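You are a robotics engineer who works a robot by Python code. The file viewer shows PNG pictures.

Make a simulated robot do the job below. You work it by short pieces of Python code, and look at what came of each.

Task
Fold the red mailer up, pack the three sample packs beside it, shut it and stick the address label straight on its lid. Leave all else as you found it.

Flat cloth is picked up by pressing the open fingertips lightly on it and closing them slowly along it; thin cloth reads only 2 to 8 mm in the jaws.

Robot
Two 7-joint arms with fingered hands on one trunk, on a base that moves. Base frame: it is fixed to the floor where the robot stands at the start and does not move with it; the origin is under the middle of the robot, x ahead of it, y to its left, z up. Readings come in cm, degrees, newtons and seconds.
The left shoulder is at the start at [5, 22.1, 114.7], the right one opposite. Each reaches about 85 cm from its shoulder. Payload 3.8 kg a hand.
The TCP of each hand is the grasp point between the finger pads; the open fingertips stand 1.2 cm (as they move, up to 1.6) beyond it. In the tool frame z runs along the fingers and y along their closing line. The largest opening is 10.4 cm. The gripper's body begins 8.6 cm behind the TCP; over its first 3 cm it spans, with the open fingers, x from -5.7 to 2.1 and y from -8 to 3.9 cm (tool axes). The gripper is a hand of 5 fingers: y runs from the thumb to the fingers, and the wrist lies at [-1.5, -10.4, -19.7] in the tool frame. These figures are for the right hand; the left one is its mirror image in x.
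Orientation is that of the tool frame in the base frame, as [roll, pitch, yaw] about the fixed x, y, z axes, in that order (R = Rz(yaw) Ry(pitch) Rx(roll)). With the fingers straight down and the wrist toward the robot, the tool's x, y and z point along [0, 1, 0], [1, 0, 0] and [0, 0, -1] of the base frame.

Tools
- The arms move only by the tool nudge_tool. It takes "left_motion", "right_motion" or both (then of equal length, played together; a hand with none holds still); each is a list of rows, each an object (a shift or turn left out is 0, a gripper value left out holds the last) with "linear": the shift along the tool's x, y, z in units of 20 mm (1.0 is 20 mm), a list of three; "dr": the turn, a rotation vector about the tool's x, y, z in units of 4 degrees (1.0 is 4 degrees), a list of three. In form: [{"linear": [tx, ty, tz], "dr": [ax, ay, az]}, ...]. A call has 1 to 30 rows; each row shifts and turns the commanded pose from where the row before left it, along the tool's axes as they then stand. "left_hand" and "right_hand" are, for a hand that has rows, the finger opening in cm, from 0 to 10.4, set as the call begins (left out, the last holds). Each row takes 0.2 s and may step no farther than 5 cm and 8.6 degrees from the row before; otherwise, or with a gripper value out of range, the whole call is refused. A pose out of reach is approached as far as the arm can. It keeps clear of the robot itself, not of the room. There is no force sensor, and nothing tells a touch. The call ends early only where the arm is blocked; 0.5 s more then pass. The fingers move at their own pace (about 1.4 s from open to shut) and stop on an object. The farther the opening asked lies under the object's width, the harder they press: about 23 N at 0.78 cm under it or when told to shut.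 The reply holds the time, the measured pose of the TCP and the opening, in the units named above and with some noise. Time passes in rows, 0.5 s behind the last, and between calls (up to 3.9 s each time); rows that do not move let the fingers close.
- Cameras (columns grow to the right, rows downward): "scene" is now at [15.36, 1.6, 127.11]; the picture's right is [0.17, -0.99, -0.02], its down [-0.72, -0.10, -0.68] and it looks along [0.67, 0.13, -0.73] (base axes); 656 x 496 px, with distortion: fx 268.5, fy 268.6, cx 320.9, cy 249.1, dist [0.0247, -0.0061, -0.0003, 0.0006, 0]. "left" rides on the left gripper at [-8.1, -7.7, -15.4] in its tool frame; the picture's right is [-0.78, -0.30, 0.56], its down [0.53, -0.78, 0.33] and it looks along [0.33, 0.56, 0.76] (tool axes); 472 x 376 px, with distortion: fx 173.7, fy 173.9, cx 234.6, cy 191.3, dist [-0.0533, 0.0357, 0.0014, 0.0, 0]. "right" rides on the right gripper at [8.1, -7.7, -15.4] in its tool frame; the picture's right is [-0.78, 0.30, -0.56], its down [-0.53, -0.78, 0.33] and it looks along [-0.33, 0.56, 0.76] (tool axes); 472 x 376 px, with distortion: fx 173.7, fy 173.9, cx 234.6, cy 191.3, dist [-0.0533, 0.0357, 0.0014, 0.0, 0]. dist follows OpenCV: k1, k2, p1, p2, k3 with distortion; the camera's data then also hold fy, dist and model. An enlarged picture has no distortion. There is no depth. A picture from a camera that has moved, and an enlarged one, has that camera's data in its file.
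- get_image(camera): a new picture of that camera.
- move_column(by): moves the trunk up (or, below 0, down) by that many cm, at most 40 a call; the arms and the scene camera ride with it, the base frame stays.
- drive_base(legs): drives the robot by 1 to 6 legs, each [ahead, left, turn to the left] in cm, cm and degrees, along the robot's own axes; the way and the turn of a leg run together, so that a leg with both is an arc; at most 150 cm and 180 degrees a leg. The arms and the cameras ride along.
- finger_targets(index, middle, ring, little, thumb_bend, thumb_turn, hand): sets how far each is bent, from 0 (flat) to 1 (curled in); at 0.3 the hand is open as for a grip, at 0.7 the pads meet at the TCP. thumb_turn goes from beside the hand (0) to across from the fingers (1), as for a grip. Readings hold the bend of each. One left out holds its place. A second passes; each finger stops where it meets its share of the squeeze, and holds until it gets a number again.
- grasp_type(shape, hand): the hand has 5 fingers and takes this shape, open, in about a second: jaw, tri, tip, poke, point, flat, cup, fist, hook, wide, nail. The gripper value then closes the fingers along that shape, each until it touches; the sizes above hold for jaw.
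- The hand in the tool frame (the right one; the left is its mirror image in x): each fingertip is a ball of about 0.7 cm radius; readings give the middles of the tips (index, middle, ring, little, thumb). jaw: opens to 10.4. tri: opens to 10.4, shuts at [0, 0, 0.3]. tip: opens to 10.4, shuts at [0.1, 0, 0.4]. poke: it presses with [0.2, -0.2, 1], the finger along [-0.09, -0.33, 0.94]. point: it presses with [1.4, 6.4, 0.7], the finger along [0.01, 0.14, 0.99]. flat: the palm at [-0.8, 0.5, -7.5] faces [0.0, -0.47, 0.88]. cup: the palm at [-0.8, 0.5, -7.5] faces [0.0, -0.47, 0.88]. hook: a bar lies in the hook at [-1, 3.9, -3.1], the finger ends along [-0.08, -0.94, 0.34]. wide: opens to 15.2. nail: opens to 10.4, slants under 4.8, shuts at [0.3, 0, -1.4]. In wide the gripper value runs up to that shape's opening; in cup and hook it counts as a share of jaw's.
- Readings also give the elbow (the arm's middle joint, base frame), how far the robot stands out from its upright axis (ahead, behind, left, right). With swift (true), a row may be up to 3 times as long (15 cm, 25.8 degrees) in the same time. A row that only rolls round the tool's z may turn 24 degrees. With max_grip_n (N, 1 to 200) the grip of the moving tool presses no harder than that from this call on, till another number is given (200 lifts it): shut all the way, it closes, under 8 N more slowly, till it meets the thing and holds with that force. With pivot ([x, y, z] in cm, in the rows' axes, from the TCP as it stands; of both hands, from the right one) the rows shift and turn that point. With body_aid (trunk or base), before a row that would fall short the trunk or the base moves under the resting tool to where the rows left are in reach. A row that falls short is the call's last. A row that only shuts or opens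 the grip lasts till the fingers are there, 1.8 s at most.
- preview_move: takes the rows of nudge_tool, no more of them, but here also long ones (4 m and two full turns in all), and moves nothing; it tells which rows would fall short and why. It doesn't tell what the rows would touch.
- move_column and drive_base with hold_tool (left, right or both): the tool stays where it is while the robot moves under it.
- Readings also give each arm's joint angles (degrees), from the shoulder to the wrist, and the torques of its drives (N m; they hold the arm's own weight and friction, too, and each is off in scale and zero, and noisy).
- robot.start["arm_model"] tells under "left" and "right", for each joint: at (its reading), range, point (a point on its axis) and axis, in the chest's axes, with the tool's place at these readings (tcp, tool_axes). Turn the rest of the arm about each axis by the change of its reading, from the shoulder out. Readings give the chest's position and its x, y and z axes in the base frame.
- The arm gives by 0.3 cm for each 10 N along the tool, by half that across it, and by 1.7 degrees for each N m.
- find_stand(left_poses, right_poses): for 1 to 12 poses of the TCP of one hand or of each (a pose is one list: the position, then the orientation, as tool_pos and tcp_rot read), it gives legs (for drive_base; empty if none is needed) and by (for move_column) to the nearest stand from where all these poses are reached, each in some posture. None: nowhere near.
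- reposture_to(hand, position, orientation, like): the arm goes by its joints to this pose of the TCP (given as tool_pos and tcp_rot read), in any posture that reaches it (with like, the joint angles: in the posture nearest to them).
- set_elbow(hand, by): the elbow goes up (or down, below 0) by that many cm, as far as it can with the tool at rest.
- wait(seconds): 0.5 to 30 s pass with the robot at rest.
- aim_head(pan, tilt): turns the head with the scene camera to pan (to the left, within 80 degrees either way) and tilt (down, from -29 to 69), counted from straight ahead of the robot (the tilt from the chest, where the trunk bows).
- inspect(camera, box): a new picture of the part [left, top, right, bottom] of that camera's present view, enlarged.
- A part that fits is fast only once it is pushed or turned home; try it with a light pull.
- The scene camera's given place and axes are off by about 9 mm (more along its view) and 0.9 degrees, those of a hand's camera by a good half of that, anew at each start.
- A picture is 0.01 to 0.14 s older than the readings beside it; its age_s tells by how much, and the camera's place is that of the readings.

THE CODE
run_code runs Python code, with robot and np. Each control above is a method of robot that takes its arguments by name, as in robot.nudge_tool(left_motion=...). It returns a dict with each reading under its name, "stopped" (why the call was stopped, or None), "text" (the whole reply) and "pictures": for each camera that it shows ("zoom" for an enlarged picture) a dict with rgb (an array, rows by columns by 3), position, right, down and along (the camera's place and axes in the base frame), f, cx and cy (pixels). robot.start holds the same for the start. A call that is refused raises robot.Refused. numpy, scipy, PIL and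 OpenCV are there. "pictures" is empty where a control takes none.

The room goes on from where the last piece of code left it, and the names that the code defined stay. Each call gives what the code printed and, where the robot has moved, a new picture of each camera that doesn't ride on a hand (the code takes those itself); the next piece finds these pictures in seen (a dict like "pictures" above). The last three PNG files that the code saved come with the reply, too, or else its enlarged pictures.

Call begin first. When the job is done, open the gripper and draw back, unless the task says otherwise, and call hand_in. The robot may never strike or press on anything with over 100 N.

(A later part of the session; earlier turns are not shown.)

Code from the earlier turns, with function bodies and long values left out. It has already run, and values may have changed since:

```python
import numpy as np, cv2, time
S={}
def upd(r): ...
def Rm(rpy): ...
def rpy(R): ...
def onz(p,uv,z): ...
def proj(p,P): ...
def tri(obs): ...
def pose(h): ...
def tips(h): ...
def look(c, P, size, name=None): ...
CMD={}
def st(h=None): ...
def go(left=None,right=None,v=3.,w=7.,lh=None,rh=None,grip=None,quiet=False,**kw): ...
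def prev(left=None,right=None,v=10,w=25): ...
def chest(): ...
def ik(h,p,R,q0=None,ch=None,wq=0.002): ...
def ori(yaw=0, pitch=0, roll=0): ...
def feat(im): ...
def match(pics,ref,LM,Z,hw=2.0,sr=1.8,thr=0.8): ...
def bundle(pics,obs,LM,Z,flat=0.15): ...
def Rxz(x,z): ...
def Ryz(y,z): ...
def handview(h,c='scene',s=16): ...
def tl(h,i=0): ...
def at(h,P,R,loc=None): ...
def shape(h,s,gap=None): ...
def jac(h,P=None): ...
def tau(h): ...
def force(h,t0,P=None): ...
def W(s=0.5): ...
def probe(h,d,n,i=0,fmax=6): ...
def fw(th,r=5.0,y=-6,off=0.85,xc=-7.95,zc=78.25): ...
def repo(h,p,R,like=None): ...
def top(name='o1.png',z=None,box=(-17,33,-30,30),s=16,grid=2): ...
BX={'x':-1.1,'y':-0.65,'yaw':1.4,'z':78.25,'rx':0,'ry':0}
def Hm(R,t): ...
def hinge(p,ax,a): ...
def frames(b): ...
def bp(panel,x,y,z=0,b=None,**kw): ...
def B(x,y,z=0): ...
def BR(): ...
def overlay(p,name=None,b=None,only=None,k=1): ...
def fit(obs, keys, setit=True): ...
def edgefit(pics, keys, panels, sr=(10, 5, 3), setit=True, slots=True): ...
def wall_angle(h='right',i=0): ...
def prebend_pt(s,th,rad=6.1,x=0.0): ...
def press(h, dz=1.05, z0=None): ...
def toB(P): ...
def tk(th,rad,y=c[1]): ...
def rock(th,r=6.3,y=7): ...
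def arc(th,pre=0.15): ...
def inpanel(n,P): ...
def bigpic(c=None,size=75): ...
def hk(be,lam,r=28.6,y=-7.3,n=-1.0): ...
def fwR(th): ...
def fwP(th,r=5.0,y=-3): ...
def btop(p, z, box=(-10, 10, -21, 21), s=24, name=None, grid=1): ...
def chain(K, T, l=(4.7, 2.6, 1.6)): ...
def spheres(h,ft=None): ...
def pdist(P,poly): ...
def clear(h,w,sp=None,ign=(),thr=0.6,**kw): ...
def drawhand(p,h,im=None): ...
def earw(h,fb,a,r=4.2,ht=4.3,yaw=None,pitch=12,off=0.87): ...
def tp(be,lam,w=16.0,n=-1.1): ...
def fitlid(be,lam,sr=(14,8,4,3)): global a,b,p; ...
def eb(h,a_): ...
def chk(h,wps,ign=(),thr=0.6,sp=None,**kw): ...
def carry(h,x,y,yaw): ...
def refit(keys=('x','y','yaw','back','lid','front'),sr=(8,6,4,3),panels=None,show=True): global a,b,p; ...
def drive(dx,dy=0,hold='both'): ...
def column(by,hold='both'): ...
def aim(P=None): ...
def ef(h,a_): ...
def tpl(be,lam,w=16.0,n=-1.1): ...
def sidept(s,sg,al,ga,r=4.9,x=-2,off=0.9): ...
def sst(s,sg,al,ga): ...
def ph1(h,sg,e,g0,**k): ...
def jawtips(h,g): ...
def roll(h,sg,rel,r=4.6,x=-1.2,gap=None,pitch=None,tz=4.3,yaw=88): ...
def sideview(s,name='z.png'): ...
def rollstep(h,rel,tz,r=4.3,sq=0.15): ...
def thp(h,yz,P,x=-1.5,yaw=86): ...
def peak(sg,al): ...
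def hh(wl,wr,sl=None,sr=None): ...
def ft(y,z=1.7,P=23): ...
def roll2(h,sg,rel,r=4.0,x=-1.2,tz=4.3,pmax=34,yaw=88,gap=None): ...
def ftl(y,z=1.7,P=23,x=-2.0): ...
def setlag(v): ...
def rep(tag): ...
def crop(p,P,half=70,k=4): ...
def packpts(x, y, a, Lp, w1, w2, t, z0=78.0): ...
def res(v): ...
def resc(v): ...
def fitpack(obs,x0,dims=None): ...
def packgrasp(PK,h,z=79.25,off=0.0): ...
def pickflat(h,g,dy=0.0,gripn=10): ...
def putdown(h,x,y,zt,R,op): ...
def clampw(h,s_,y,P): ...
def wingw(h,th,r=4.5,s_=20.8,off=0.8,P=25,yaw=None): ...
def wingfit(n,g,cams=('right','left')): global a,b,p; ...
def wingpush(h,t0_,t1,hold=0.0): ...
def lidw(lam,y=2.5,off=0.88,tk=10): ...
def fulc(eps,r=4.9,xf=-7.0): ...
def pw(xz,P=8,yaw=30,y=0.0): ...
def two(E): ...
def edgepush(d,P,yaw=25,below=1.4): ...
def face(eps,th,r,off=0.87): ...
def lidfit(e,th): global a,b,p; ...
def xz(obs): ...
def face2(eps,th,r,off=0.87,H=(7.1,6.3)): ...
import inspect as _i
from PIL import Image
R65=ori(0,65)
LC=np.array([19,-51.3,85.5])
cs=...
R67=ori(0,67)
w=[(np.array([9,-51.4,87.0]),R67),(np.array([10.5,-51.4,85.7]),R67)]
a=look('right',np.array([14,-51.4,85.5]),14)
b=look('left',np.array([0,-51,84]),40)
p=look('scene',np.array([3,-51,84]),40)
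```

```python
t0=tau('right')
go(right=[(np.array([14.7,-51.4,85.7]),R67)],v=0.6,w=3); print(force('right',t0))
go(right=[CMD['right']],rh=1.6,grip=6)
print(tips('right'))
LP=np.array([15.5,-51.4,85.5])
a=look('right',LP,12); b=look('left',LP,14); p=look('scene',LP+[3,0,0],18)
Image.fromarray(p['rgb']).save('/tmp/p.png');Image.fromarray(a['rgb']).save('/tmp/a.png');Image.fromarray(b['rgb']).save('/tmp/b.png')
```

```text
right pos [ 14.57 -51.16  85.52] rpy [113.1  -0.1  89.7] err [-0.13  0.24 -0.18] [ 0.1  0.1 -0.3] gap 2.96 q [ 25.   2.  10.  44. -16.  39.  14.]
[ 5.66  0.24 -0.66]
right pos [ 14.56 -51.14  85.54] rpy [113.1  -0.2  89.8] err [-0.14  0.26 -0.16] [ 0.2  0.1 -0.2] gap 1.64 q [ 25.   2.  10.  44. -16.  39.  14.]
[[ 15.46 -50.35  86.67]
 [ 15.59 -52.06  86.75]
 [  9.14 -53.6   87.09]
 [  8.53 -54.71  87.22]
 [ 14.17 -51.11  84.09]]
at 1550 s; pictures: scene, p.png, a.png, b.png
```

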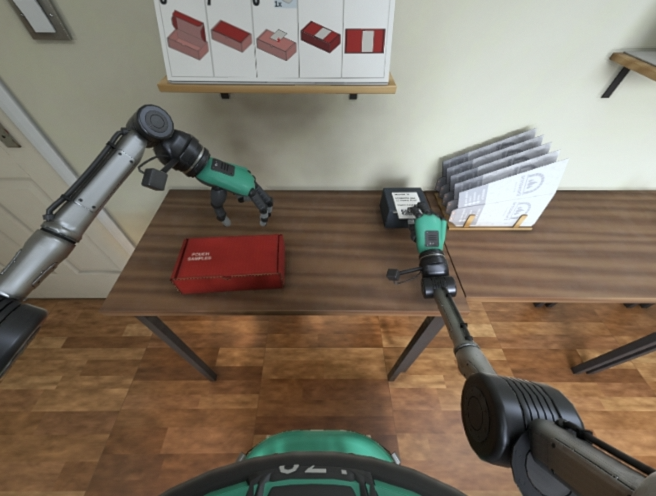

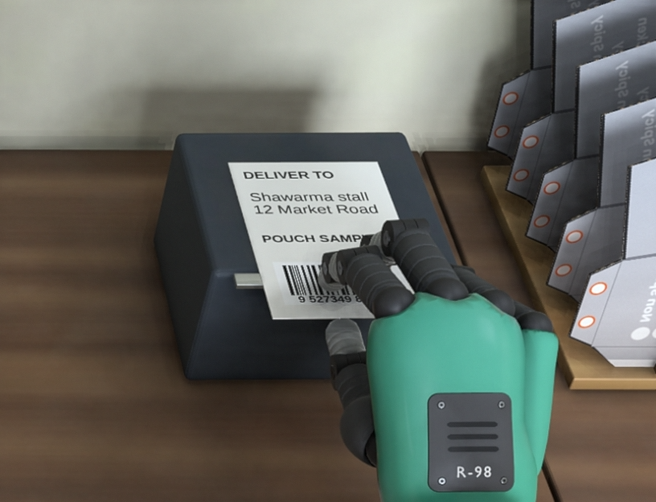

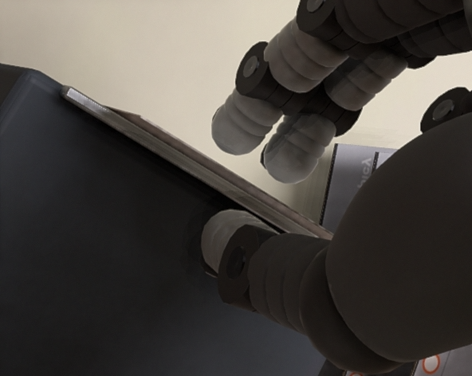

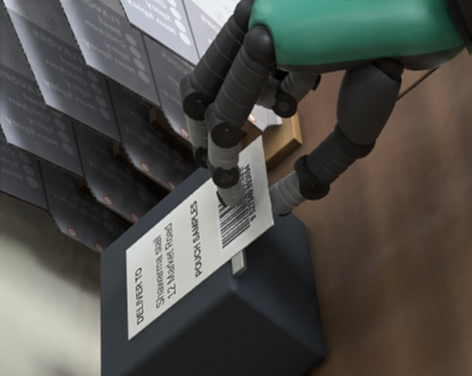

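```python
go(right=[(np.array([14.95,-51.6,85.85]),R67)],v=0.3,w=3)
go(right=[CMD['right']],rh=0.0,grip=6)
upd(robot.wait(seconds=1.5)); st()
print(tips('right'),S['right_fingertips'])
a=look('right',LP,14); b=look('left',LP+[2,0,0],16); p=look('scene',LP+[3,0,0],18)
Image.fromarray(p['rgb']).save('/tmp/p.png');Image.fromarray(a['rgb']).save('/tmp/a.png');Image.fromarray(b['rgb']).save('/tmp/b.png')
```

```text
right pos [ 14.75 -51.4   85.9 ] rpy [113.1  -0.2  89.7] err [-0.2   0.2   0.05] [ 0.2  0.1 -0.3] gap 1.7 q [ 25.   2.  10.  44. -16.  39.  14.]
right pos [ 14.73 -51.39  85.92] rpy [113.   -0.1  89.7] err [-0.22  0.21  0.07] [ 0.1 -0.  -0.3] gap 0.11 q [ 25.   2.  10.  44. -16.  39.  14.]
left pos [ 0.99 -9.16 97.69] rpy [180.   -0.1   7.1] err [ 0.06 -0.08  0.06] [0.1 0.  0. ] gap 6.01 q [ 48.  33. -33.  81.  79. -86. -56.]
right pos [ 14.72 -51.4   85.9 ] rpy [113.   -0.1  89.7] err [-0.23  0.2   0.05] [ 0.1 -0.  -0.3] gap 0.0 q [ 25.   2.  10.  43. -16.  39.  14.]
[[ 15.29 -50.56  86.25]
 [ 15.23 -52.37  86.23]
 [  8.55 -53.86  87.93]
 [  8.07 -55.07  88.17]
 [ 14.71 -51.48  85.03]] [[0.84, 0.54, 0.39], [-0.97, 0.51, 0.35], [-2.49, -0.53, -6.46], [-3.7, -0.49, -6.99], [-0.09, -0.8, 0.33]]
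at 1554 s; pictures: scene, p.png, a.png, b.png
```

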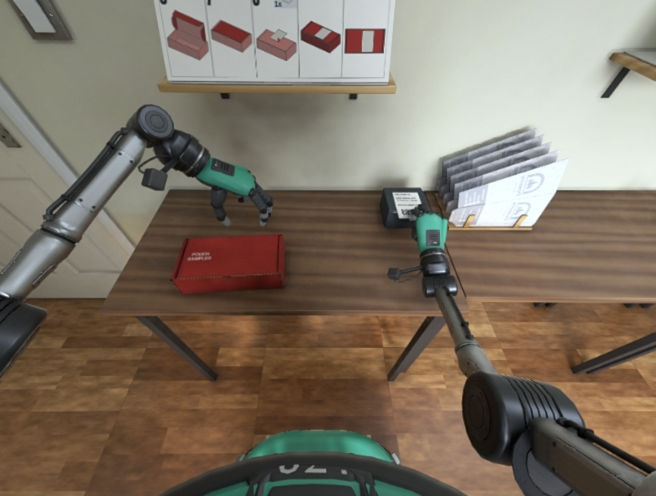

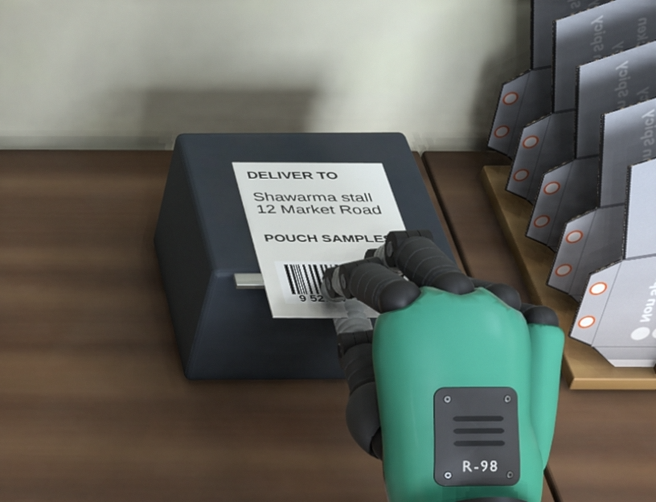

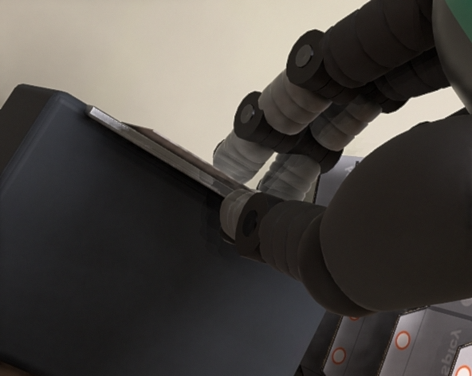

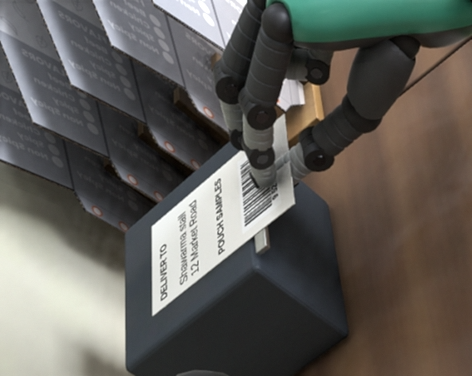

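```python
t0=tau('right')
go(right=[(np.array([14.95,-51.6,87.3]),ori(0,71))],v=0.25,w=1)
print(force('right',t0),S['right_fingertips'])
a=look('right',LP+[2,0,1],18); b=look('left',LP+[3,0,1],18); p=look('scene',LP+[3,0,1],18)
Image.fromarray(p['rgb']).save('/tmp/p.png');Image.fromarray(a['rgb']).save('/tmp/a.png');Image.fromarray(b['rgb']).save('/tmp/b.png')
```

```text
right pos [ 14.86 -51.45  87.26] rpy [109.2   0.   89.9] err [-0.09  0.15 -0.04] [ 0.   0.2 -0.1] gap 0.07 q [ 26.   2.  10.  41. -16.  44.  13.]
[-0.42 -0.29  0.5 ] [[0.84, 0.54, 0.39], [-0.97, 0.51, 0.35], [-2.49, -0.53, -6.46], [-3.7, -0.49, -6.99], [-0.01, -0.65, 0.18]]
at 1555 s; pictures: scene, p.png, a.png, b.png
```

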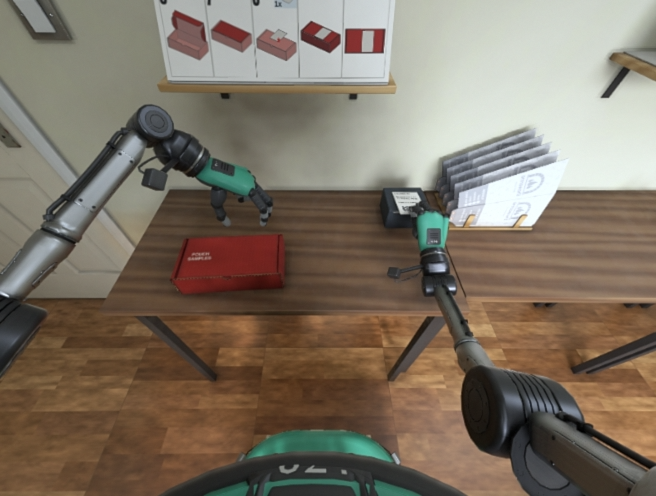

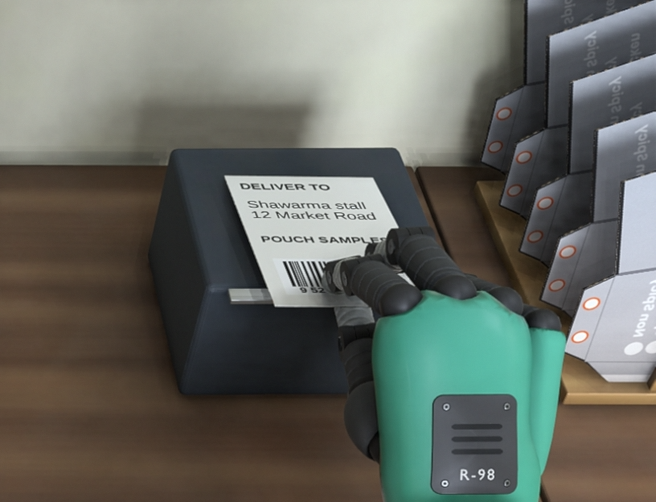

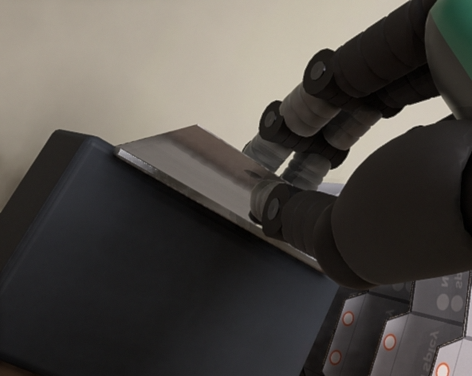

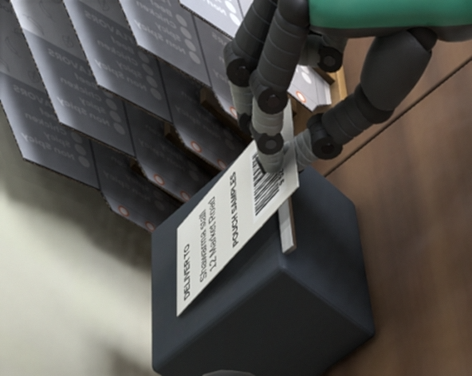

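```python
go(right=[(np.array([14.7,-51.6,91.0]),ori(0,80))],v=0.3,w=1)
print(S['right_fingertips'])
a=look('right',LP+[3,0,4],20); b=look('left',LP+[3,0,4],18); p=look('scene',LP+[3,0,4],18)
Image.fromarray(p['rgb']).save('/tmp/p.png');Image.fromarray(a['rgb']).save('/tmp/a.png');Image.fromarray(b['rgb']).save('/tmp/b.png')
```

```text
right pos [ 14.6  -51.59  91.11] rpy [100.   -0.1  90. ] err [-0.1   0.01  0.11] [ 0.1 -0.  -0. ] gap 0.0 q [ 28.   2.  11.  39. -14.  53.  12.]
[[0.84, 0.54, 0.39], [-0.94, 0.42, 0.26], [-2.49, -0.53, -6.46], [-3.7, -0.49, -6.99], [-0.01, -0.65, 0.18]]
at 1558 s; pictures: scene, p.png, a.png, b.png
```

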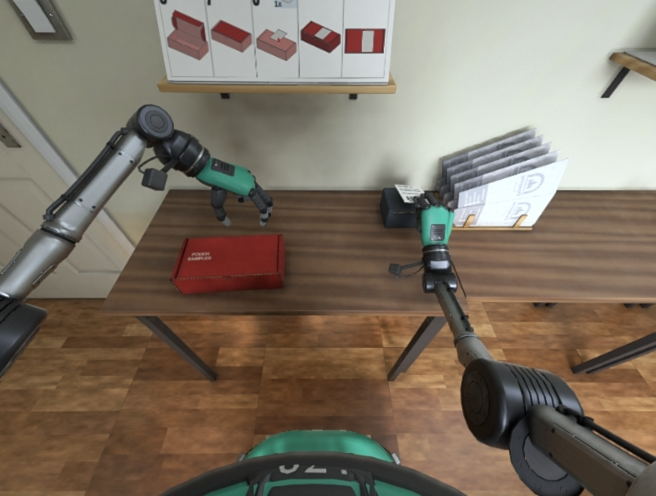

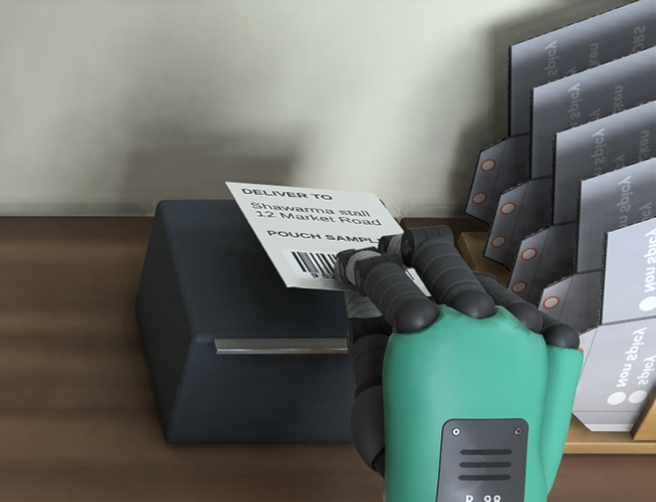

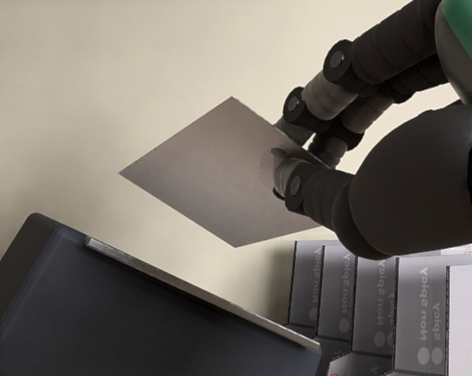

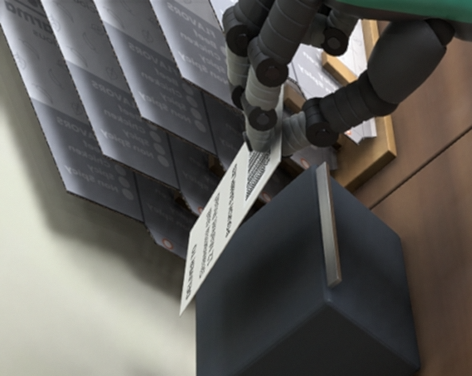

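```python
go(right=[(np.array([10,-51.4,92.5]),ori(0,80)),(np.array([0,-47,94]),ori(0,80))],v=0.8,w=1)
print(S['right_fingertips'])
Pc=pose('right')[0]+[4,0,0]
a=look('right',Pc,18); b=look('left',Pc,18); p=look('scene',Pc,18)
Image.fromarray(p['rgb']).save('/tmp/p.png');Image.fromarray(a['rgb']).save('/tmp/a.png');Image.fromarray(b['rgb']).save('/tmp/b.png')
```

```text
right pos [ -0.16 -46.96  93.83] rpy [99.8 -0.1 90.1] err [-0.16  0.04 -0.17] [ 0.1 -0.2  0.1] gap 0.0 q [-9.  2.  1. 90. -0. 39.  3.]
[[0.84, 0.54, 0.39], [-0.94, 0.42, 0.26], [-2.49, -0.53, -6.46], [-3.7, -0.49, -6.99], [-0.01, -0.65, 0.18]]
at 1563 s; pictures: scene, p.png, a.png, b.png
```

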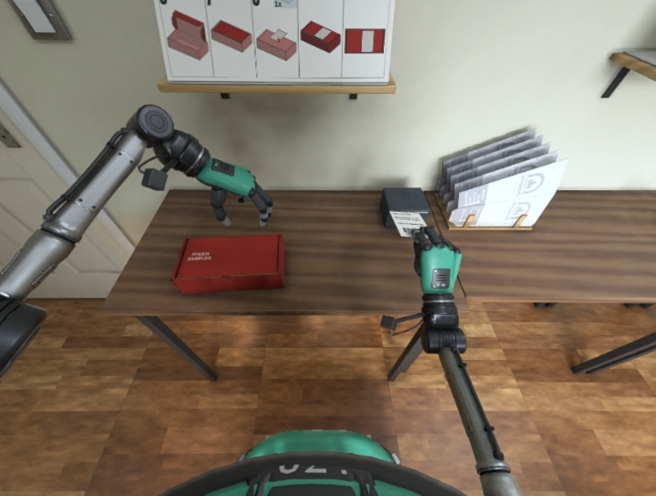

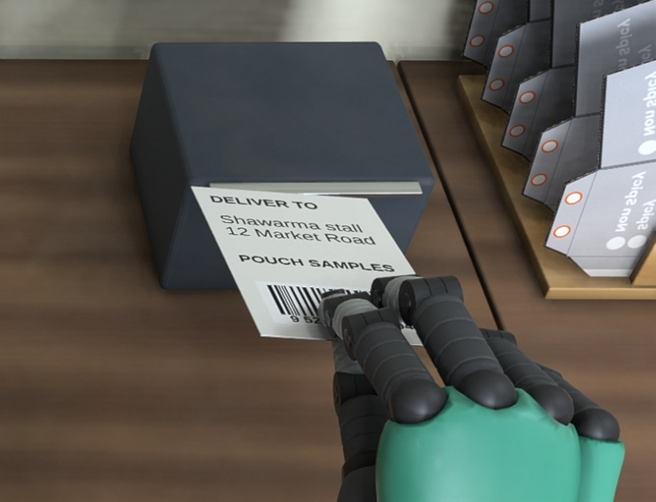

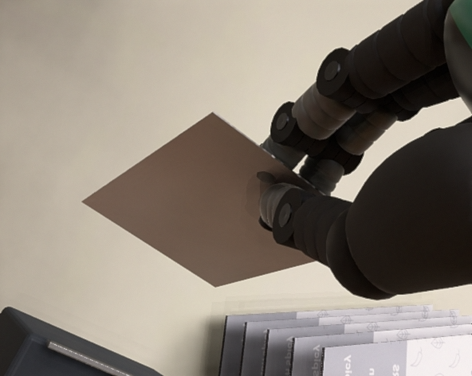

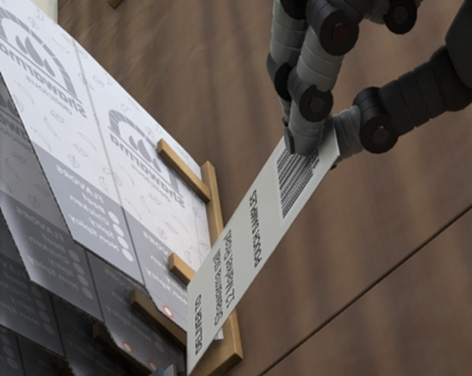

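```python
from scipy.optimize import least_squares
from scipy.spatial.transform import Rotation as Rot
LL,LW=11.4,7.6
LCN={'NL':np.array([-LL/2,LW/2,0]),'FL':np.array([LL/2,LW/2,0]),'FR':np.array([LL/2,-LW/2,0]),'NR':np.array([-LL/2,-LW/2,0])}
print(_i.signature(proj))
def labfit(cs,x0):
    def res(x):
        R=Rot.from_euler('xyz',x[3:],degrees=True).as_matrix(); out=[]
        for k,v in cs.items():
            for q,uv in v: out+=list(np.array(proj(q,x[:3]+R@LCN[k])).ravel()[:2]-uv)
        return out
    r=least_squares(res,x0); print('fit',r.x,'res',np.round(r.fun,1)); return r.x[:3],Rot.from_euler('xyz',r.x[3:],degrees=True).as_matrix()
cs={'NL':[(p,(261.5,336)),(a,(213,112.5)),(b,(340,153))],
    'FL':[(p,(191,186.5)),(a,(82,201.5))],
    'FR':[(p,(368,199)),(a,(215.5,287)),(b,(188,286))],
    'NR':[(p,(440,347))][:0]}
Lp,LR=labfit(cs,np.r_[Pc,0,10,0])
Tp,TR=pose('right')
LT=(TR.T@(Lp-Tp),TR.T@LR); print(LT, 'TCP in label',LR.T@(Tp-Lp), 'thumb',LR.T@(tips('right')[4]-Lp),'index',LR.T@(tips('right')[0]-Lp),'mid',LR.T@(tips('right')[1]-Lp))
```

```text
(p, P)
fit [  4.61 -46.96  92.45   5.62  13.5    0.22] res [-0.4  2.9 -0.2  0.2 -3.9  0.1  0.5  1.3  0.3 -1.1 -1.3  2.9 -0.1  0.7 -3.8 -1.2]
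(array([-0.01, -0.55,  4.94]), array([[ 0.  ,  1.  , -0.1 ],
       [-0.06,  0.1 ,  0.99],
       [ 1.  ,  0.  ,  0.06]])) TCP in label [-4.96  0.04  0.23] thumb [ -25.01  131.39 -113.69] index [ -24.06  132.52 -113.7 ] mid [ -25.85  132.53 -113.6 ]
at 1563 s; pictures: none, as the robot has not moved
```

```python
import types
mine={'Tp','TR','LT','LL','LW','LR','LP','LC','Lp','Pc','Rot','cs','H','q','w','w1','w2','w3','wl','wr','wps','Pl','Rl','C','N','r_','src','dst','zp','r','f','z','e','t','t0','R65','R62','R67','Wd','Dp','idx','n','k','v'}
def names(c):
    import dis
    s={i.argval for i in dis.get_instructions(c) if i.opname=='LOAD_GLOBAL'}
    for k in c.co_consts:
        if isinstance(k,types.CodeType): s|=names(k)
    return s
for k_,f_ in list(globals().items()):
    if isinstance(f_,types.FunctionType) and f_.__globals__ is globals():
        u=names(f_.__code__)&mine
        if u: print(k_,u)
import dis
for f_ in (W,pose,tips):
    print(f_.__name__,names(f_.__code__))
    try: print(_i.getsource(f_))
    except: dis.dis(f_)
```

```text
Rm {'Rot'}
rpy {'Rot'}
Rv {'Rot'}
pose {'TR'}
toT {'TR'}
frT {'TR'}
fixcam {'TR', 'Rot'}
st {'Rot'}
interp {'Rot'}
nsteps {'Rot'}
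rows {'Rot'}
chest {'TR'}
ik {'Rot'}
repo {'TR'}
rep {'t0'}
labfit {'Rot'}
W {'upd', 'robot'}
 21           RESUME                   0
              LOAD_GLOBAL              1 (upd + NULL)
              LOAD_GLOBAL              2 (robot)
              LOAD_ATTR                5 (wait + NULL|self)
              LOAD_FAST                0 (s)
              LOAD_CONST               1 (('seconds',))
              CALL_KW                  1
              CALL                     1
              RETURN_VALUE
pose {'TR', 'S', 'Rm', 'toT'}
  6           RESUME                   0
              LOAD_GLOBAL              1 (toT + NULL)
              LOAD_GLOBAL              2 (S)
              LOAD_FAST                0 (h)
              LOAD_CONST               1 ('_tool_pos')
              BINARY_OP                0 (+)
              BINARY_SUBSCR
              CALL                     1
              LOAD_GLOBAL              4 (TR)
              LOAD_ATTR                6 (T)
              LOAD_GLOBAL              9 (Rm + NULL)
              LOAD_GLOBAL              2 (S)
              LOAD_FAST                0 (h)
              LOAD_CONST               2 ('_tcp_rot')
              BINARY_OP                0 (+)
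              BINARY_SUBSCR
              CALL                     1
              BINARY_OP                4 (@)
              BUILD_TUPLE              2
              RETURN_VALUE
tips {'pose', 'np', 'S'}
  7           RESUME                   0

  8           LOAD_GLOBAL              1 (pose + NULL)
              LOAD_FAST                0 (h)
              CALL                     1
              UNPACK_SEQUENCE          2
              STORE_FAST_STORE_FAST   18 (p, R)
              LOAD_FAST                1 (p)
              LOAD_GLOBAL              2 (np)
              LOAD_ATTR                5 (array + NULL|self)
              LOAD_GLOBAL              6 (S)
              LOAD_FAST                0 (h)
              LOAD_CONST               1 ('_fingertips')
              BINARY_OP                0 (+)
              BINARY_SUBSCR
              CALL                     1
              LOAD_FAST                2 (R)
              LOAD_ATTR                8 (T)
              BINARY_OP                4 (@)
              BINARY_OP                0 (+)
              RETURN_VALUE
at 1563 s; pictures: none, as the robot has not moved
```

```python
Rtool=TR.copy(); Ptool=Tp.copy()
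TR=Rm(S['right_tcp_rot'])@Rtool.T
print(np.round(TR,6).tolist(), np.degrees(np.arctan2(TR[1,0],TR[0,0])))
print(pose('right')[0],Ptool,chest()[0]); st()
TR_BACKUP=TR.copy()
print('thumb',LR.T@(tips('right')[4]-Lp),'index',LR.T@(tips('right')[0]-Lp),'mid',LR.T@(tips('right')[1]-Lp))
```

```text
[[0.931691, -0.363251, 0.0], [0.363251, 0.931691, 0.0], [0.0, -0.0, 1.0]] 21.299999999999997
[ -0.16 -46.96  93.83] [ -0.16 -46.96  93.83] [-53.42 -24.18 125.96]
left pos [ 0.98 -9.15 97.68] rpy [180.   -0.1   7.1] err [ 0.05 -0.07  0.05] [0.1 0.  0. ] gap 6.01 q [ 48.  33. -33.  81.  79. -86. -56.]
right pos [ -0.16 -46.96  93.83] rpy [99.8 -0.1 90.1] err [-0.16  0.04 -0.17] [ 0.1 -0.2  0.1] gap 0.0 q [-9.  2.  1. 90. -0. 39.  3.]
thumb [-4.74 -0.03 -0.41] index [-4.61  0.93  0.71] mid [-4.73 -0.86  0.75]
at 1563 s; pictures: none, as the robot has not moved
```

```python
Pl,Rl=CMD['left']; go(left=[(Pl+[-3,0,0],Rl)],v=1.5,quiet=True)
drive(3.5,22,hold=None)
print(S['right_fingertips'])
p=look('scene',B(0,0,5),36)
edgefit([p],['x','y','yaw'],['front','stripL','stripR'],sr=(10,6,4,3))
b=look('left',B(0,0,6),34)
Image.fromarray(np.array(overlay(p,only=['front','stripL','stripR','lid'])['rgb'] if isinstance(overlay(p,only=['front']),dict) else overlay(p,only=['front','stripL','stripR','lid']))).save('/tmp/p.png');Image.fromarray(b['rgb']).save('/tmp/b.png')
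```

```text
drive None [-49.79  -1.69 125.99]
left pos [ 1.57 13.27 97.63] rpy [-179.9   -0.2    7.1] err [0. 0. 0.] [0. 0. 0.] gap 6.01 q [ 43.  36. -32.  90.  80. -86. -52.]
right pos [  3.53 -24.48  93.84] rpy [99.9 -0.2 89.7] err [0. 0. 0.] [0. 0. 0.] gap 0.04 q [-9.  2.  1. 90. -0. 39.  3.]
[[0.84, 0.54, 0.39], [-1.02, 0.36, 0.33], [-2.49, -0.53, -6.46], [-3.7, -0.49, -6.99], [-0.01, -0.65, 0.18]]
{'x': 1.75, 'y': -2.87, 'yaw': 2.8} n 67 med px 0.81
at 1566 s; pictures: scene, p.png, b.png
```

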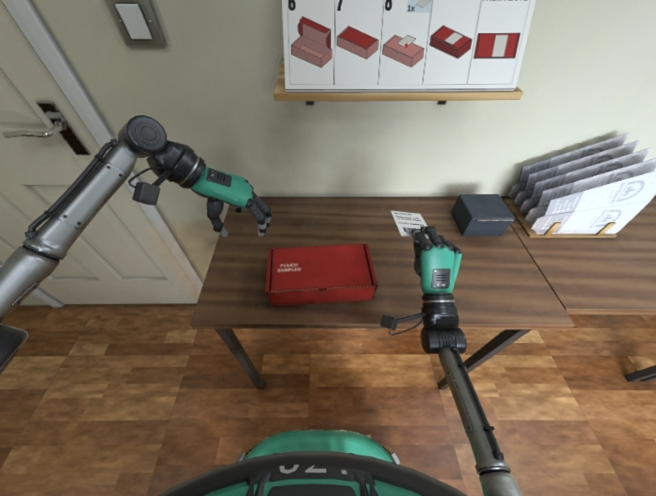

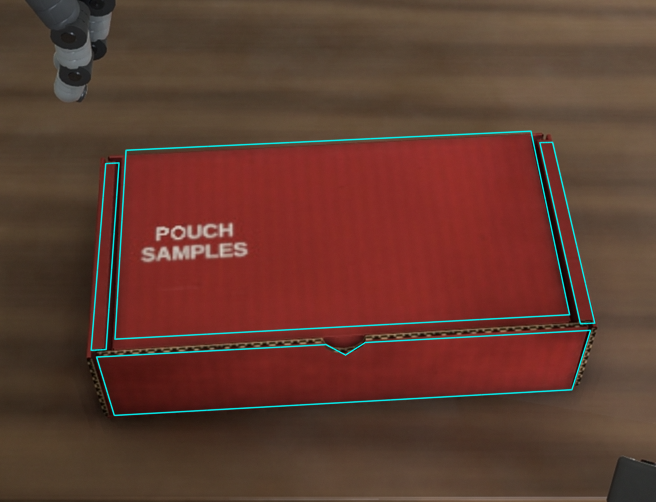

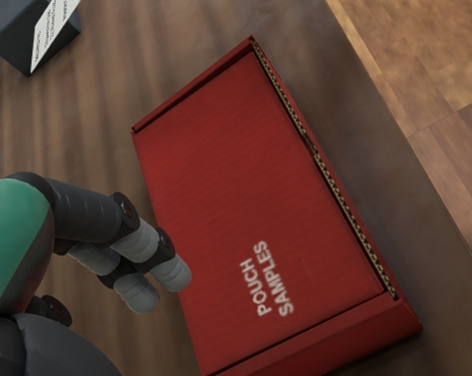

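```python
pL=look('scene',B(0,9,6),17); pR=look('scene',B(0,-9,6),17)
bL=look('left',B(0,9,6),17); bR=look('left',B(0,-9,6),17)
def arr(x): return x['rgb'] if isinstance(x,dict) else np.array(x)
def gam(x,g=0.7): return (255*(arr(x)/255.)**g).astype(np.uint8)
Image.fromarray(gam(pL)).save('/tmp/p.png');Image.fromarray(gam(pR)).save('/tmp/a.png');Image.fromarray(np.hstack([gam(bL),gam(bR)])).save('/tmp/b.png')
```

```text
at 1566 s; pictures: p.png, a.png, b.png
```

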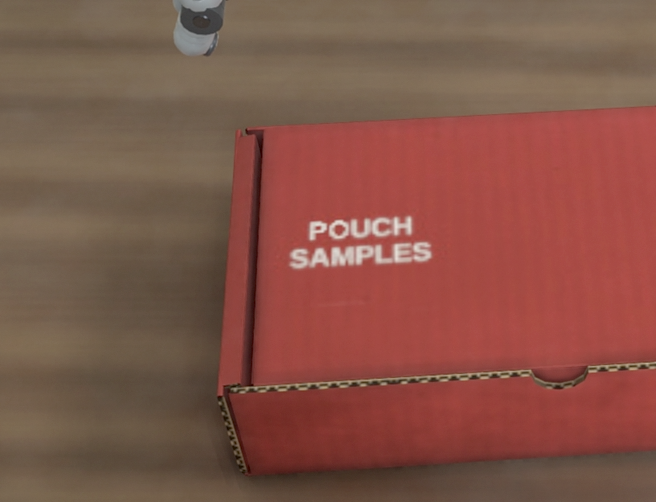

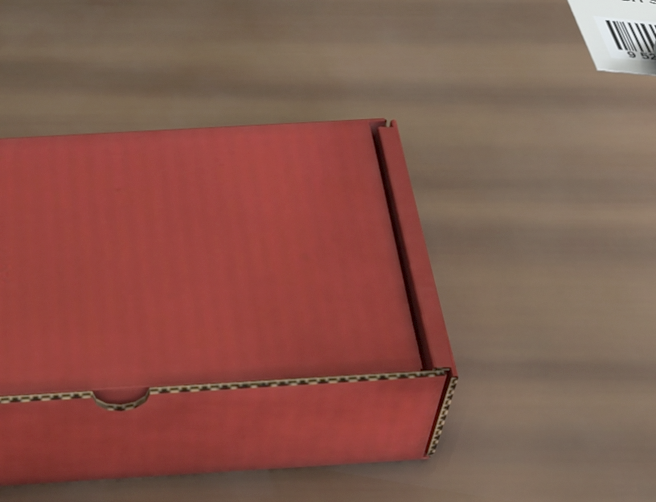

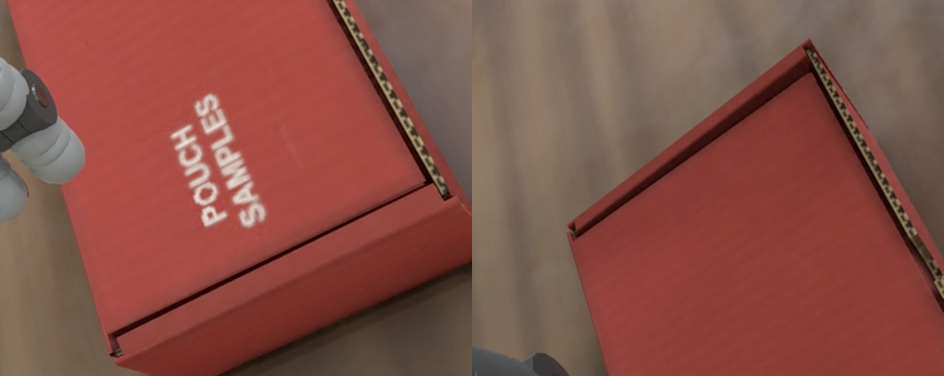

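```python
lc={'BL':[(pL,(264,129)),(bL,(108,331))],'FL':[(pL,(252,385)),(bL,(424,180))],
    'BR':[(pR,(370,121)),(bR,(575-472,238))],'FR':[(pR,(422,370)),(bR,(812-472,72))]}
for k_,v_ in lc.items():
    X_,e_=tri(v_); print(k_,toB(X_),e_,[toB(onz(q_,uv,78.25+(6.4 if k_[0]=='B' else 5.9)))[:2] for q_,uv in v_])
print('notch crease',toB(onz(pL,(560,366.5),78.25+5.9)),toB(onz(pR,(122,388),78.25+5.9)))
```

```text
BL [ 6.45 11.92  6.4 ] [0.0, 0.0] [array([ 6.46, 11.93]), array([ 6.45, 11.92])]
FL [-5.86 11.79  5.84] [0.06, 0.06] [array([-5.95, 11.82]), array([-5.83, 11.77])]
BR [  6.66 -11.68   6.26] [0.08, 0.08] [array([  6.64, -11.68]), array([  6.51, -11.43])]
FR [ -5.67 -11.77   5.65] [0.03, 0.03] [array([ -5.79, -11.71]), array([ -5.71, -11.44])]
notch crease [-5.86  0.01  5.9 ] [-5.88 -0.02  5.9 ]
at 1566 s; pictures: none, as the robot has not moved
```

```python
def labpose(dz=0,tilt=16,fx=6.07,fy=-1.92,yaw=0.4,z0=6.35):
    Rl_=BR()@Rot.from_euler('xyz',[0,tilt,yaw],degrees=True).as_matrix()
    c_=B(fx,fy,z0+dz)-Rl_@np.array([LL/2,0,0])
    return c_,Rl_
def labtool(**k):
    c_,Rl_=labpose(**k); Rt=Rl_@LT[1].T
    return (c_-Rt@LT[0],Rt)
BX.update(back=89,lid=93.5,tuck=87)
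wps=[labtool(dz=6,fy=-10),labtool(dz=4),labtool(dz=1.5)]
for w_ in wps+[labtool()]: print(toB(w_[0]),rpy(w_[1]),ik('right',*w_)[0],hh(CMD['left'],w_))
print(prev(right=wps+[labtool()]))
print(clear('right',labtool(),thr=1.5))
print(labtool()[0]+labtool()[1]@np.array([-1.5,-10.4,-19.7]))
```

```text
[ -4.12 -10.03  15.51] [102.36   5.31  94.63] [-19.59  -3.93  -8.55  99.09  -6.64  36.71  -6.33] ('index2', 'index2', np.float64(20.5))
[-4.12 -1.95 13.51] [102.36   5.31  94.63] [-17.74 -12.87 -13.3   89.67  -9.19  41.96 -14.4 ] ('index3', 'index3', np.float64(13.3))
[-4.12 -1.95 11.01] [102.36   5.31  94.63] [-15.58 -12.85 -12.15  83.38  -8.77  46.26 -14.37] ('index3', 'index2', np.float64(14.3))
[-4.12 -1.95  9.51] [102.36   5.31  94.63] [-14.08 -12.86 -11.46  79.31  -8.53  48.92 -14.38] ('index3', 'index2', np.float64(15.0))
every row is in reach
right fingertips at the last pose, as now bent (base frame): [[48.6, 19.4, 88.1], [49.3, 17.7, 88.1], [43.8, 13.4, 88.9], [43.9, 12.1, 89.1], [48.6, 18.4, 87.0]]
None
thumb2/front 0.6 thumb3/front 0.6 thumb2/lid 1.2 thumb2/tuck 1.2 thumb3/lid 1.2 thumb3/tuck 1.2
[-23.5   -8.79  81.98]
at 1566 s; pictures: scene
```

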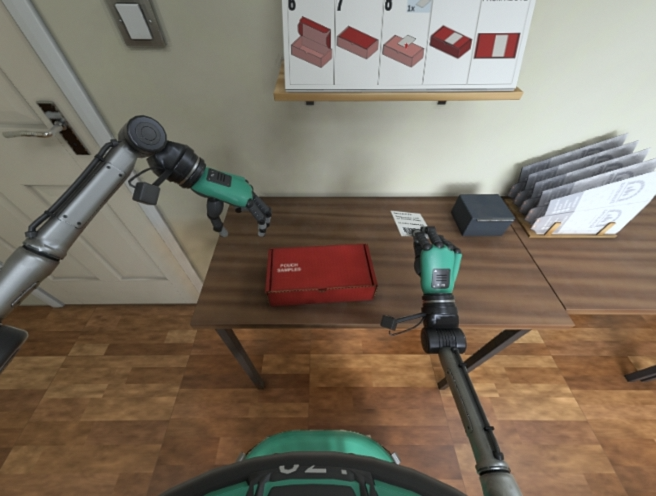

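```python
go(right=wps,v=1.0,w=1.5)
shape('left','tip',3.0)
print(S['right_fingertips'])
Pc=B(0.5,-2,8)
a=look('right',Pc,20); b=look('left',Pc,20); p=look('scene',Pc,20)
Image.fromarray(gam(p,.8)).save('/tmp/p.png');Image.fromarray(gam(a,.8)).save('/tmp/a.png');Image.fromarray(gam(b,.8)).save('/tmp/b.png')
Pt_,Rt_=pose('right')
for k_ in LCN: 
    X_=Pt_+Rt_@(LT[0]+LT[1]@LCN[k_]); print(k_,toB(X_),[np.round(proj(q_,X_),1) for q_ in (p,a,b)])
```

```text
right pos [-2.08 -4.77 88.97] rpy [102.2   5.3  94.9] err [ 0.18  0.25 -0.29] [ 0.  -0.2  0.3] gap 0.0 q [-12.  -2. -24.  83.  14.  47. -28.]
left tip [[0.02, 2.1, 0.35], [0.94, -0.39, -4.71], [2.42, -0.74, -5.49], [3.64, -0.75, -6.18], [0.02, -2.31, 0.3]] 2.96
[[0.92, 0.62, 0.33], [-0.97, 0.42, 0.23], [-2.49, -0.53, -6.46], [-3.7, -0.49, -6.99], [-0.03, -0.82, 0.17]]
NL [-4.74  2.03 10.73] [array([[236.1, 327.2]]), array([[242.5,  66. ]]), array([[347.6, 153.7]])]
FL [6.22 2.17 7.6 ] [array([[222.2, 159.5]]), array([[130. , 143.3]]), array([[158.9, 338.7]])]
FR [ 6.32 -5.43  7.6 ] [array([[398.2, 149.7]]), array([[247.8, 219.8]]), array([[122. , 213.9]])]
NR [-4.64 -5.57 10.73] [array([[439.7, 314.7]]), array([[396.3, 182.2]]), array([[282.3,  27.3]])]
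at 1575 s; pictures: scene, p.png, a.png, b.png
```

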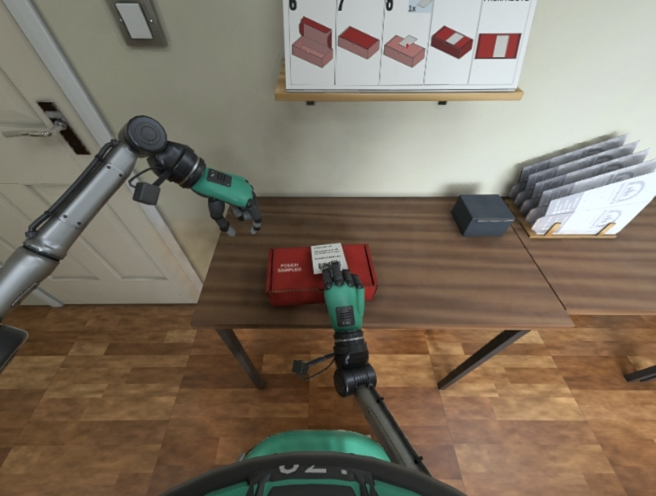

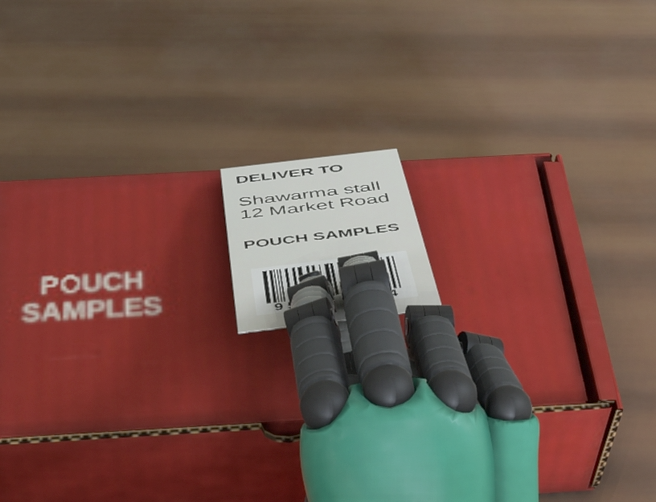

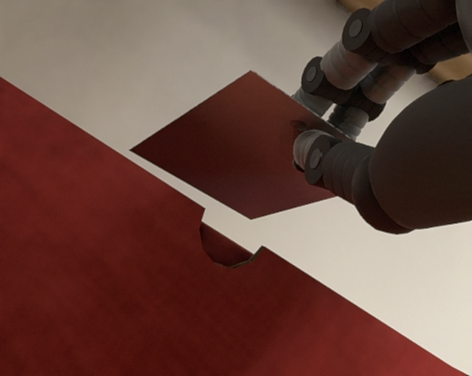

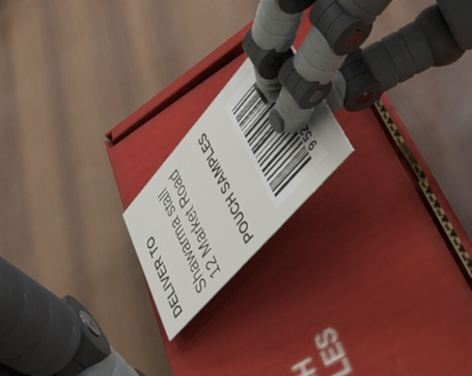

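```python
cs={'NL':[(p,(238,333.5)),(a,(251.5,70.5)),(b,(354.5,150))],
    'FL':[(p,(220,169)),(a,(130,150.5)),(b,(169.5,340.5))],
    'FR':[(p,(396.5,149)),(a,(251,219)),(b,(123,214.5))],'NR':[]}
def relab(cs):
    global LT,Lp,LR
    Pt_,Rt_=pose('right')
    Lp,LR=labfit(cs,np.r_[Pt_+Rt_@LT[0],Rot.from_matrix(Rt_@LT[1]).as_euler('xyz',degrees=True)])
    LT=(Rt_.T@(Lp-Pt_),Rt_.T@LR)
    print('in box',Rot.from_matrix(BR().T@LR).as_euler('xyz',degrees=True),{k_:toB(Lp+LR@LCN[k_]).round(2).tolist() for k_ in LCN})
    for k_,v_ in cs.items():
        v2=[x for x in v_ if x[0] is not a]
        if len(v2)>1: print(k_,toB(tri(v2)[0]))
relab(cs)
```

```text
fit [ 2.46 -4.58 87.42 -3.08 17.11  4.55] res [ 2.5  0.4 -4.2 -0.9 -1.2 -1.9  1.8  0.9 -3.3 -2.2 -0.5 -2.3  0.8  0.8 -2.7 -0.9 -0.6 -1.5]
in box [-3.08 17.11  1.75] {'NL': [-5.0, 1.88, 10.65], 'FL': [5.89, 2.21, 7.3], 'FR': [6.25, -5.37, 7.69], 'NR': [-4.64, -5.71, 11.04]}
NL [-4.99  1.97 10.66]
FL [5.94 2.29 7.28]
FR [ 6.29 -5.34  7.65]
at 1575 s; pictures: none, as the robot has not moved
```

```python
def lpress(z,x=5.3,y=-1.92): return at('left',B(x,y,z),BR()@ori(-89.6,0),np.array([0.02,-0.1,0.33]))
wl=[lpress(16,x=4,y=6),lpress(12.0)]
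print(prev(left=wl+[lpress(6.8)]))
for w_ in wl+[lpress(7.2),lpress(7,x=-3)]: print(hh(w_,labtool(dz=0.7)),ik('left',*w_)[0])
go(right=[labtool(dz=0.8)],v=0.3,w=0.7)
go(left=wl,v=1.5,w=3)
print(S['right_fingertips'])
Pc=B(0.5,-2,8)
a=look('right',Pc,20); b=look('left',Pc,20); p=look('scene',Pc,20)
Image.fromarray(gam(p,.8)).save('/tmp/p.png');Image.fromarray(gam(a,.8)).save('/tmp/a.png');Image.fromarray(gam(b,.8)).save('/tmp/b.png')
def pred():
    Pt_,Rt_=pose('right')
    for k_ in LCN: 
        X_=Pt_+Rt_@(LT[0]+LT[1]@LCN[k_]); print(k_,toB(X_),[np.round(proj(q_,X_),1).ravel().tolist() for q_ in (p,a,b)])
pred()
```

```text
every row is in reach
left fingertips at the last pose, as now bent (base frame): [[58.2, 20.3, 85.0], [57.9, 23.0, 90.0], [59.3, 23.9, 90.8], [60.2, 24.5, 91.6], [56.3, 24.3, 85.0]]
None
('index3', 'index3', np.float64(9.0)) [ 51.68  19.54 -40.56  72.37  72.96 -81.75 -55.11]
('thumb3', 'index3', np.float64(7.6)) [ 55.46   6.38 -44.83  55.37  68.67 -74.14 -58.18]
('thumb1', 'index3', np.float64(7.1)) [ 53.85   3.84 -45.14  47.57  68.58 -69.5  -64.34]
('middle2', 'middle3', np.float64(0.1)) [ 40.42  14.63 -47.44  78.03  63.42 -70.5  -49.06]
right pos [-2.19 -4.67 88.2 ] rpy [101.3   2.5  93.1] err [-0.05  0.22 -0.27] [-0.2  0.1  0.4] gap 0.03 q [-10.  -2. -26.  79.  18.  52. -30.]
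left pos [ 7.17 -4.24 90.44] rpy [180.   -0.3   3.1] err [ 0.04  0.38 -0.14] [ 0.  -0.3 -0.1] gap 2.96 q [ 55.   7. -44.  56.  68. -74. -59.]
[[0.79, 0.48, 0.33], [-0.97, 0.42, 0.23], [-2.49, -0.53, -6.46], [-3.7, -0.49, -6.99], [-0.02, -0.65, 0.29]]
NL [-5.    2.04 10.02] [[236.6, 343.5], [235.9, 83.0], [422.8, 194.3]]
FL [5.95 2.18 6.86] [[222.8, 175.2], [112.9, 162.3], [177.1, 336.8]]
FR [ 6.06 -5.42  6.88] [[397.8, 165.0], [236.3, 233.2], [119.5, 193.0]]
NR [-4.89 -5.56 10.04] [[439.0, 330.7], [393.2, 192.0], [294.3, 36.4]]
at 1580 s; pictures: scene, p.png, a.png, b.png
```

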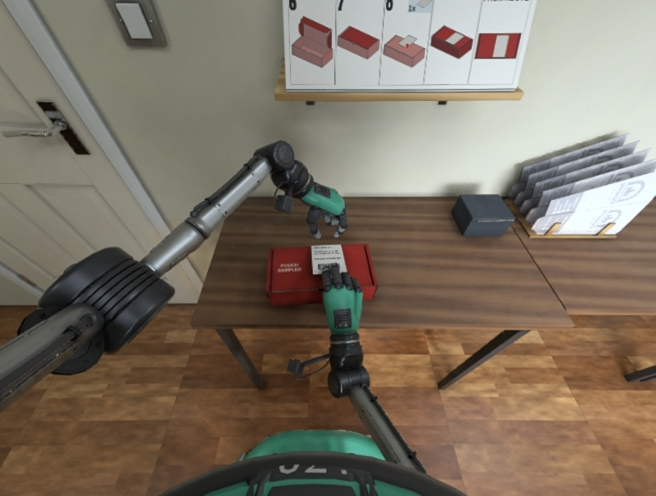

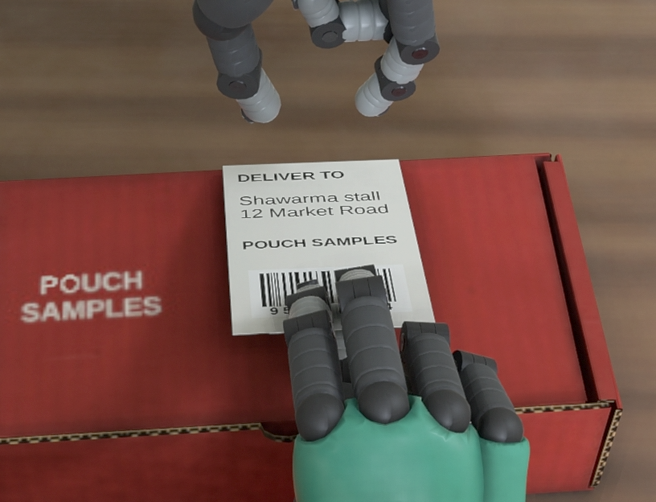

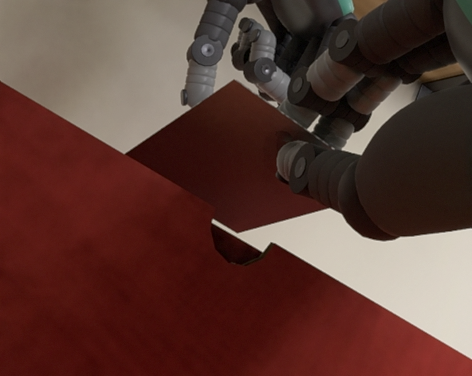

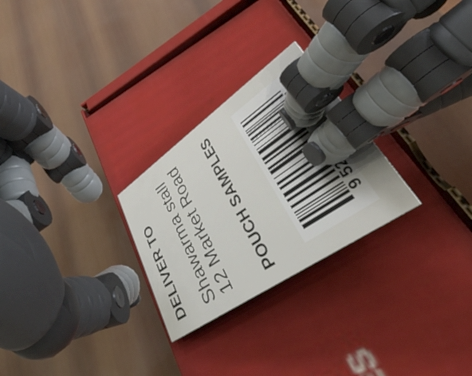

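```python
cs={'NL':[(p,(232.5,335)),(a,(235.5,79.5)),(b,(422,204))],
    'FL':[(p,(222,166)),(b,(171.5,342.5))],
    'FR':[(p,(399,159.5)),(a,(243,232)),(b,(117.5,196))],'NR':[(b,(295,41))]}
relab(cs)
print('lid BR',toB(tri([(p,(534,154)),(b,(87,117))])[0]), 'back edge',toB(onz(b,(183,374),78.25+6.35)),toB(onz(b,(110,186),78.25+6.35)),toB(onz(p,(100,175.5),78.25+6.35)),toB(onz(p,(470,157),78.25+6.35)))
```

```text
fit [ 2.5  -4.43 86.86  0.8  15.33  2.74] res [-0.8  2.2 -3.9 -2.1 -2.1 -3.2  0.1  0.6 -1.7 -3.4 -1.5  1.3 -6.1 -2.2 -1.1 -2.7  0.1 -1.2]
in box [ 0.8  15.33 -0.06] {'NL': [-4.8, 2.21, 10.17], 'FL': [6.19, 2.2, 7.15], 'FR': [6.16, -5.4, 7.05], 'NR': [-4.84, -5.39, 10.06]}
NL [-4.77  2.25 10.22]
FL [6.24 2.27 7.08]
FR [ 6.33 -5.45  6.81]
lid BR [  6.64 -11.48   6.32] back edge [6.54 3.56 6.35] [ 6.67 -6.39  6.35] [6.69 7.51 6.35] [ 6.78 -8.72  6.35]
at 1580 s; pictures: none, as the robot has not moved
```

```python
Pc_,Rc_=CMD['right']
go(right=[(Pc_+BR()@np.array([-0.12,-0.33,-0.2]),Rc_),(Pc_+BR()@np.array([-0.12,-0.33,-0.5]),Rc_)],v=0.15,w=0.7)
print(S['right_fingertips'])
a=look('right',Pc,20); b=look('left',Pc,20); p=look('scene',Pc,20)
Image.fromarray(gam(p,.8)).save('/tmp/p.png');Image.fromarray(gam(a,.8)).save('/tmp/a.png');Image.fromarray(gam(b,.8)).save('/tmp/b.png')
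pred()
```

```text
right pos [-2.29 -5.01 87.87] rpy [101.3   2.5  93.1] err [-0.05  0.22 -0.1 ] [-0.2  0.1  0.4] gap 0.07 q [-10.  -2. -25.  78.  18.  52. -29.]
[[0.83, 0.43, 0.38], [-0.97, 0.42, 0.23], [-2.49, -0.53, -6.46], [-3.7, -0.49, -6.99], [-0.02, -0.7, 0.19]]
NL [-4.9   1.86  9.83] [[241.0, 344.5], [237.9, 86.5], [416.9, 191.5]]
FL [6.09 1.85 6.81] [[230.2, 173.3], [120.0, 166.7], [172.3, 330.6]]
FR [ 6.05 -5.75  6.71] [[405.0, 167.4], [242.3, 240.1], [118.8, 188.7]]
NR [-4.94 -5.74  9.72] [[442.9, 336.6], [395.9, 198.9], [295.0, 36.2]]
at 1581 s; pictures: scene, p.png, a.png, b.png
```

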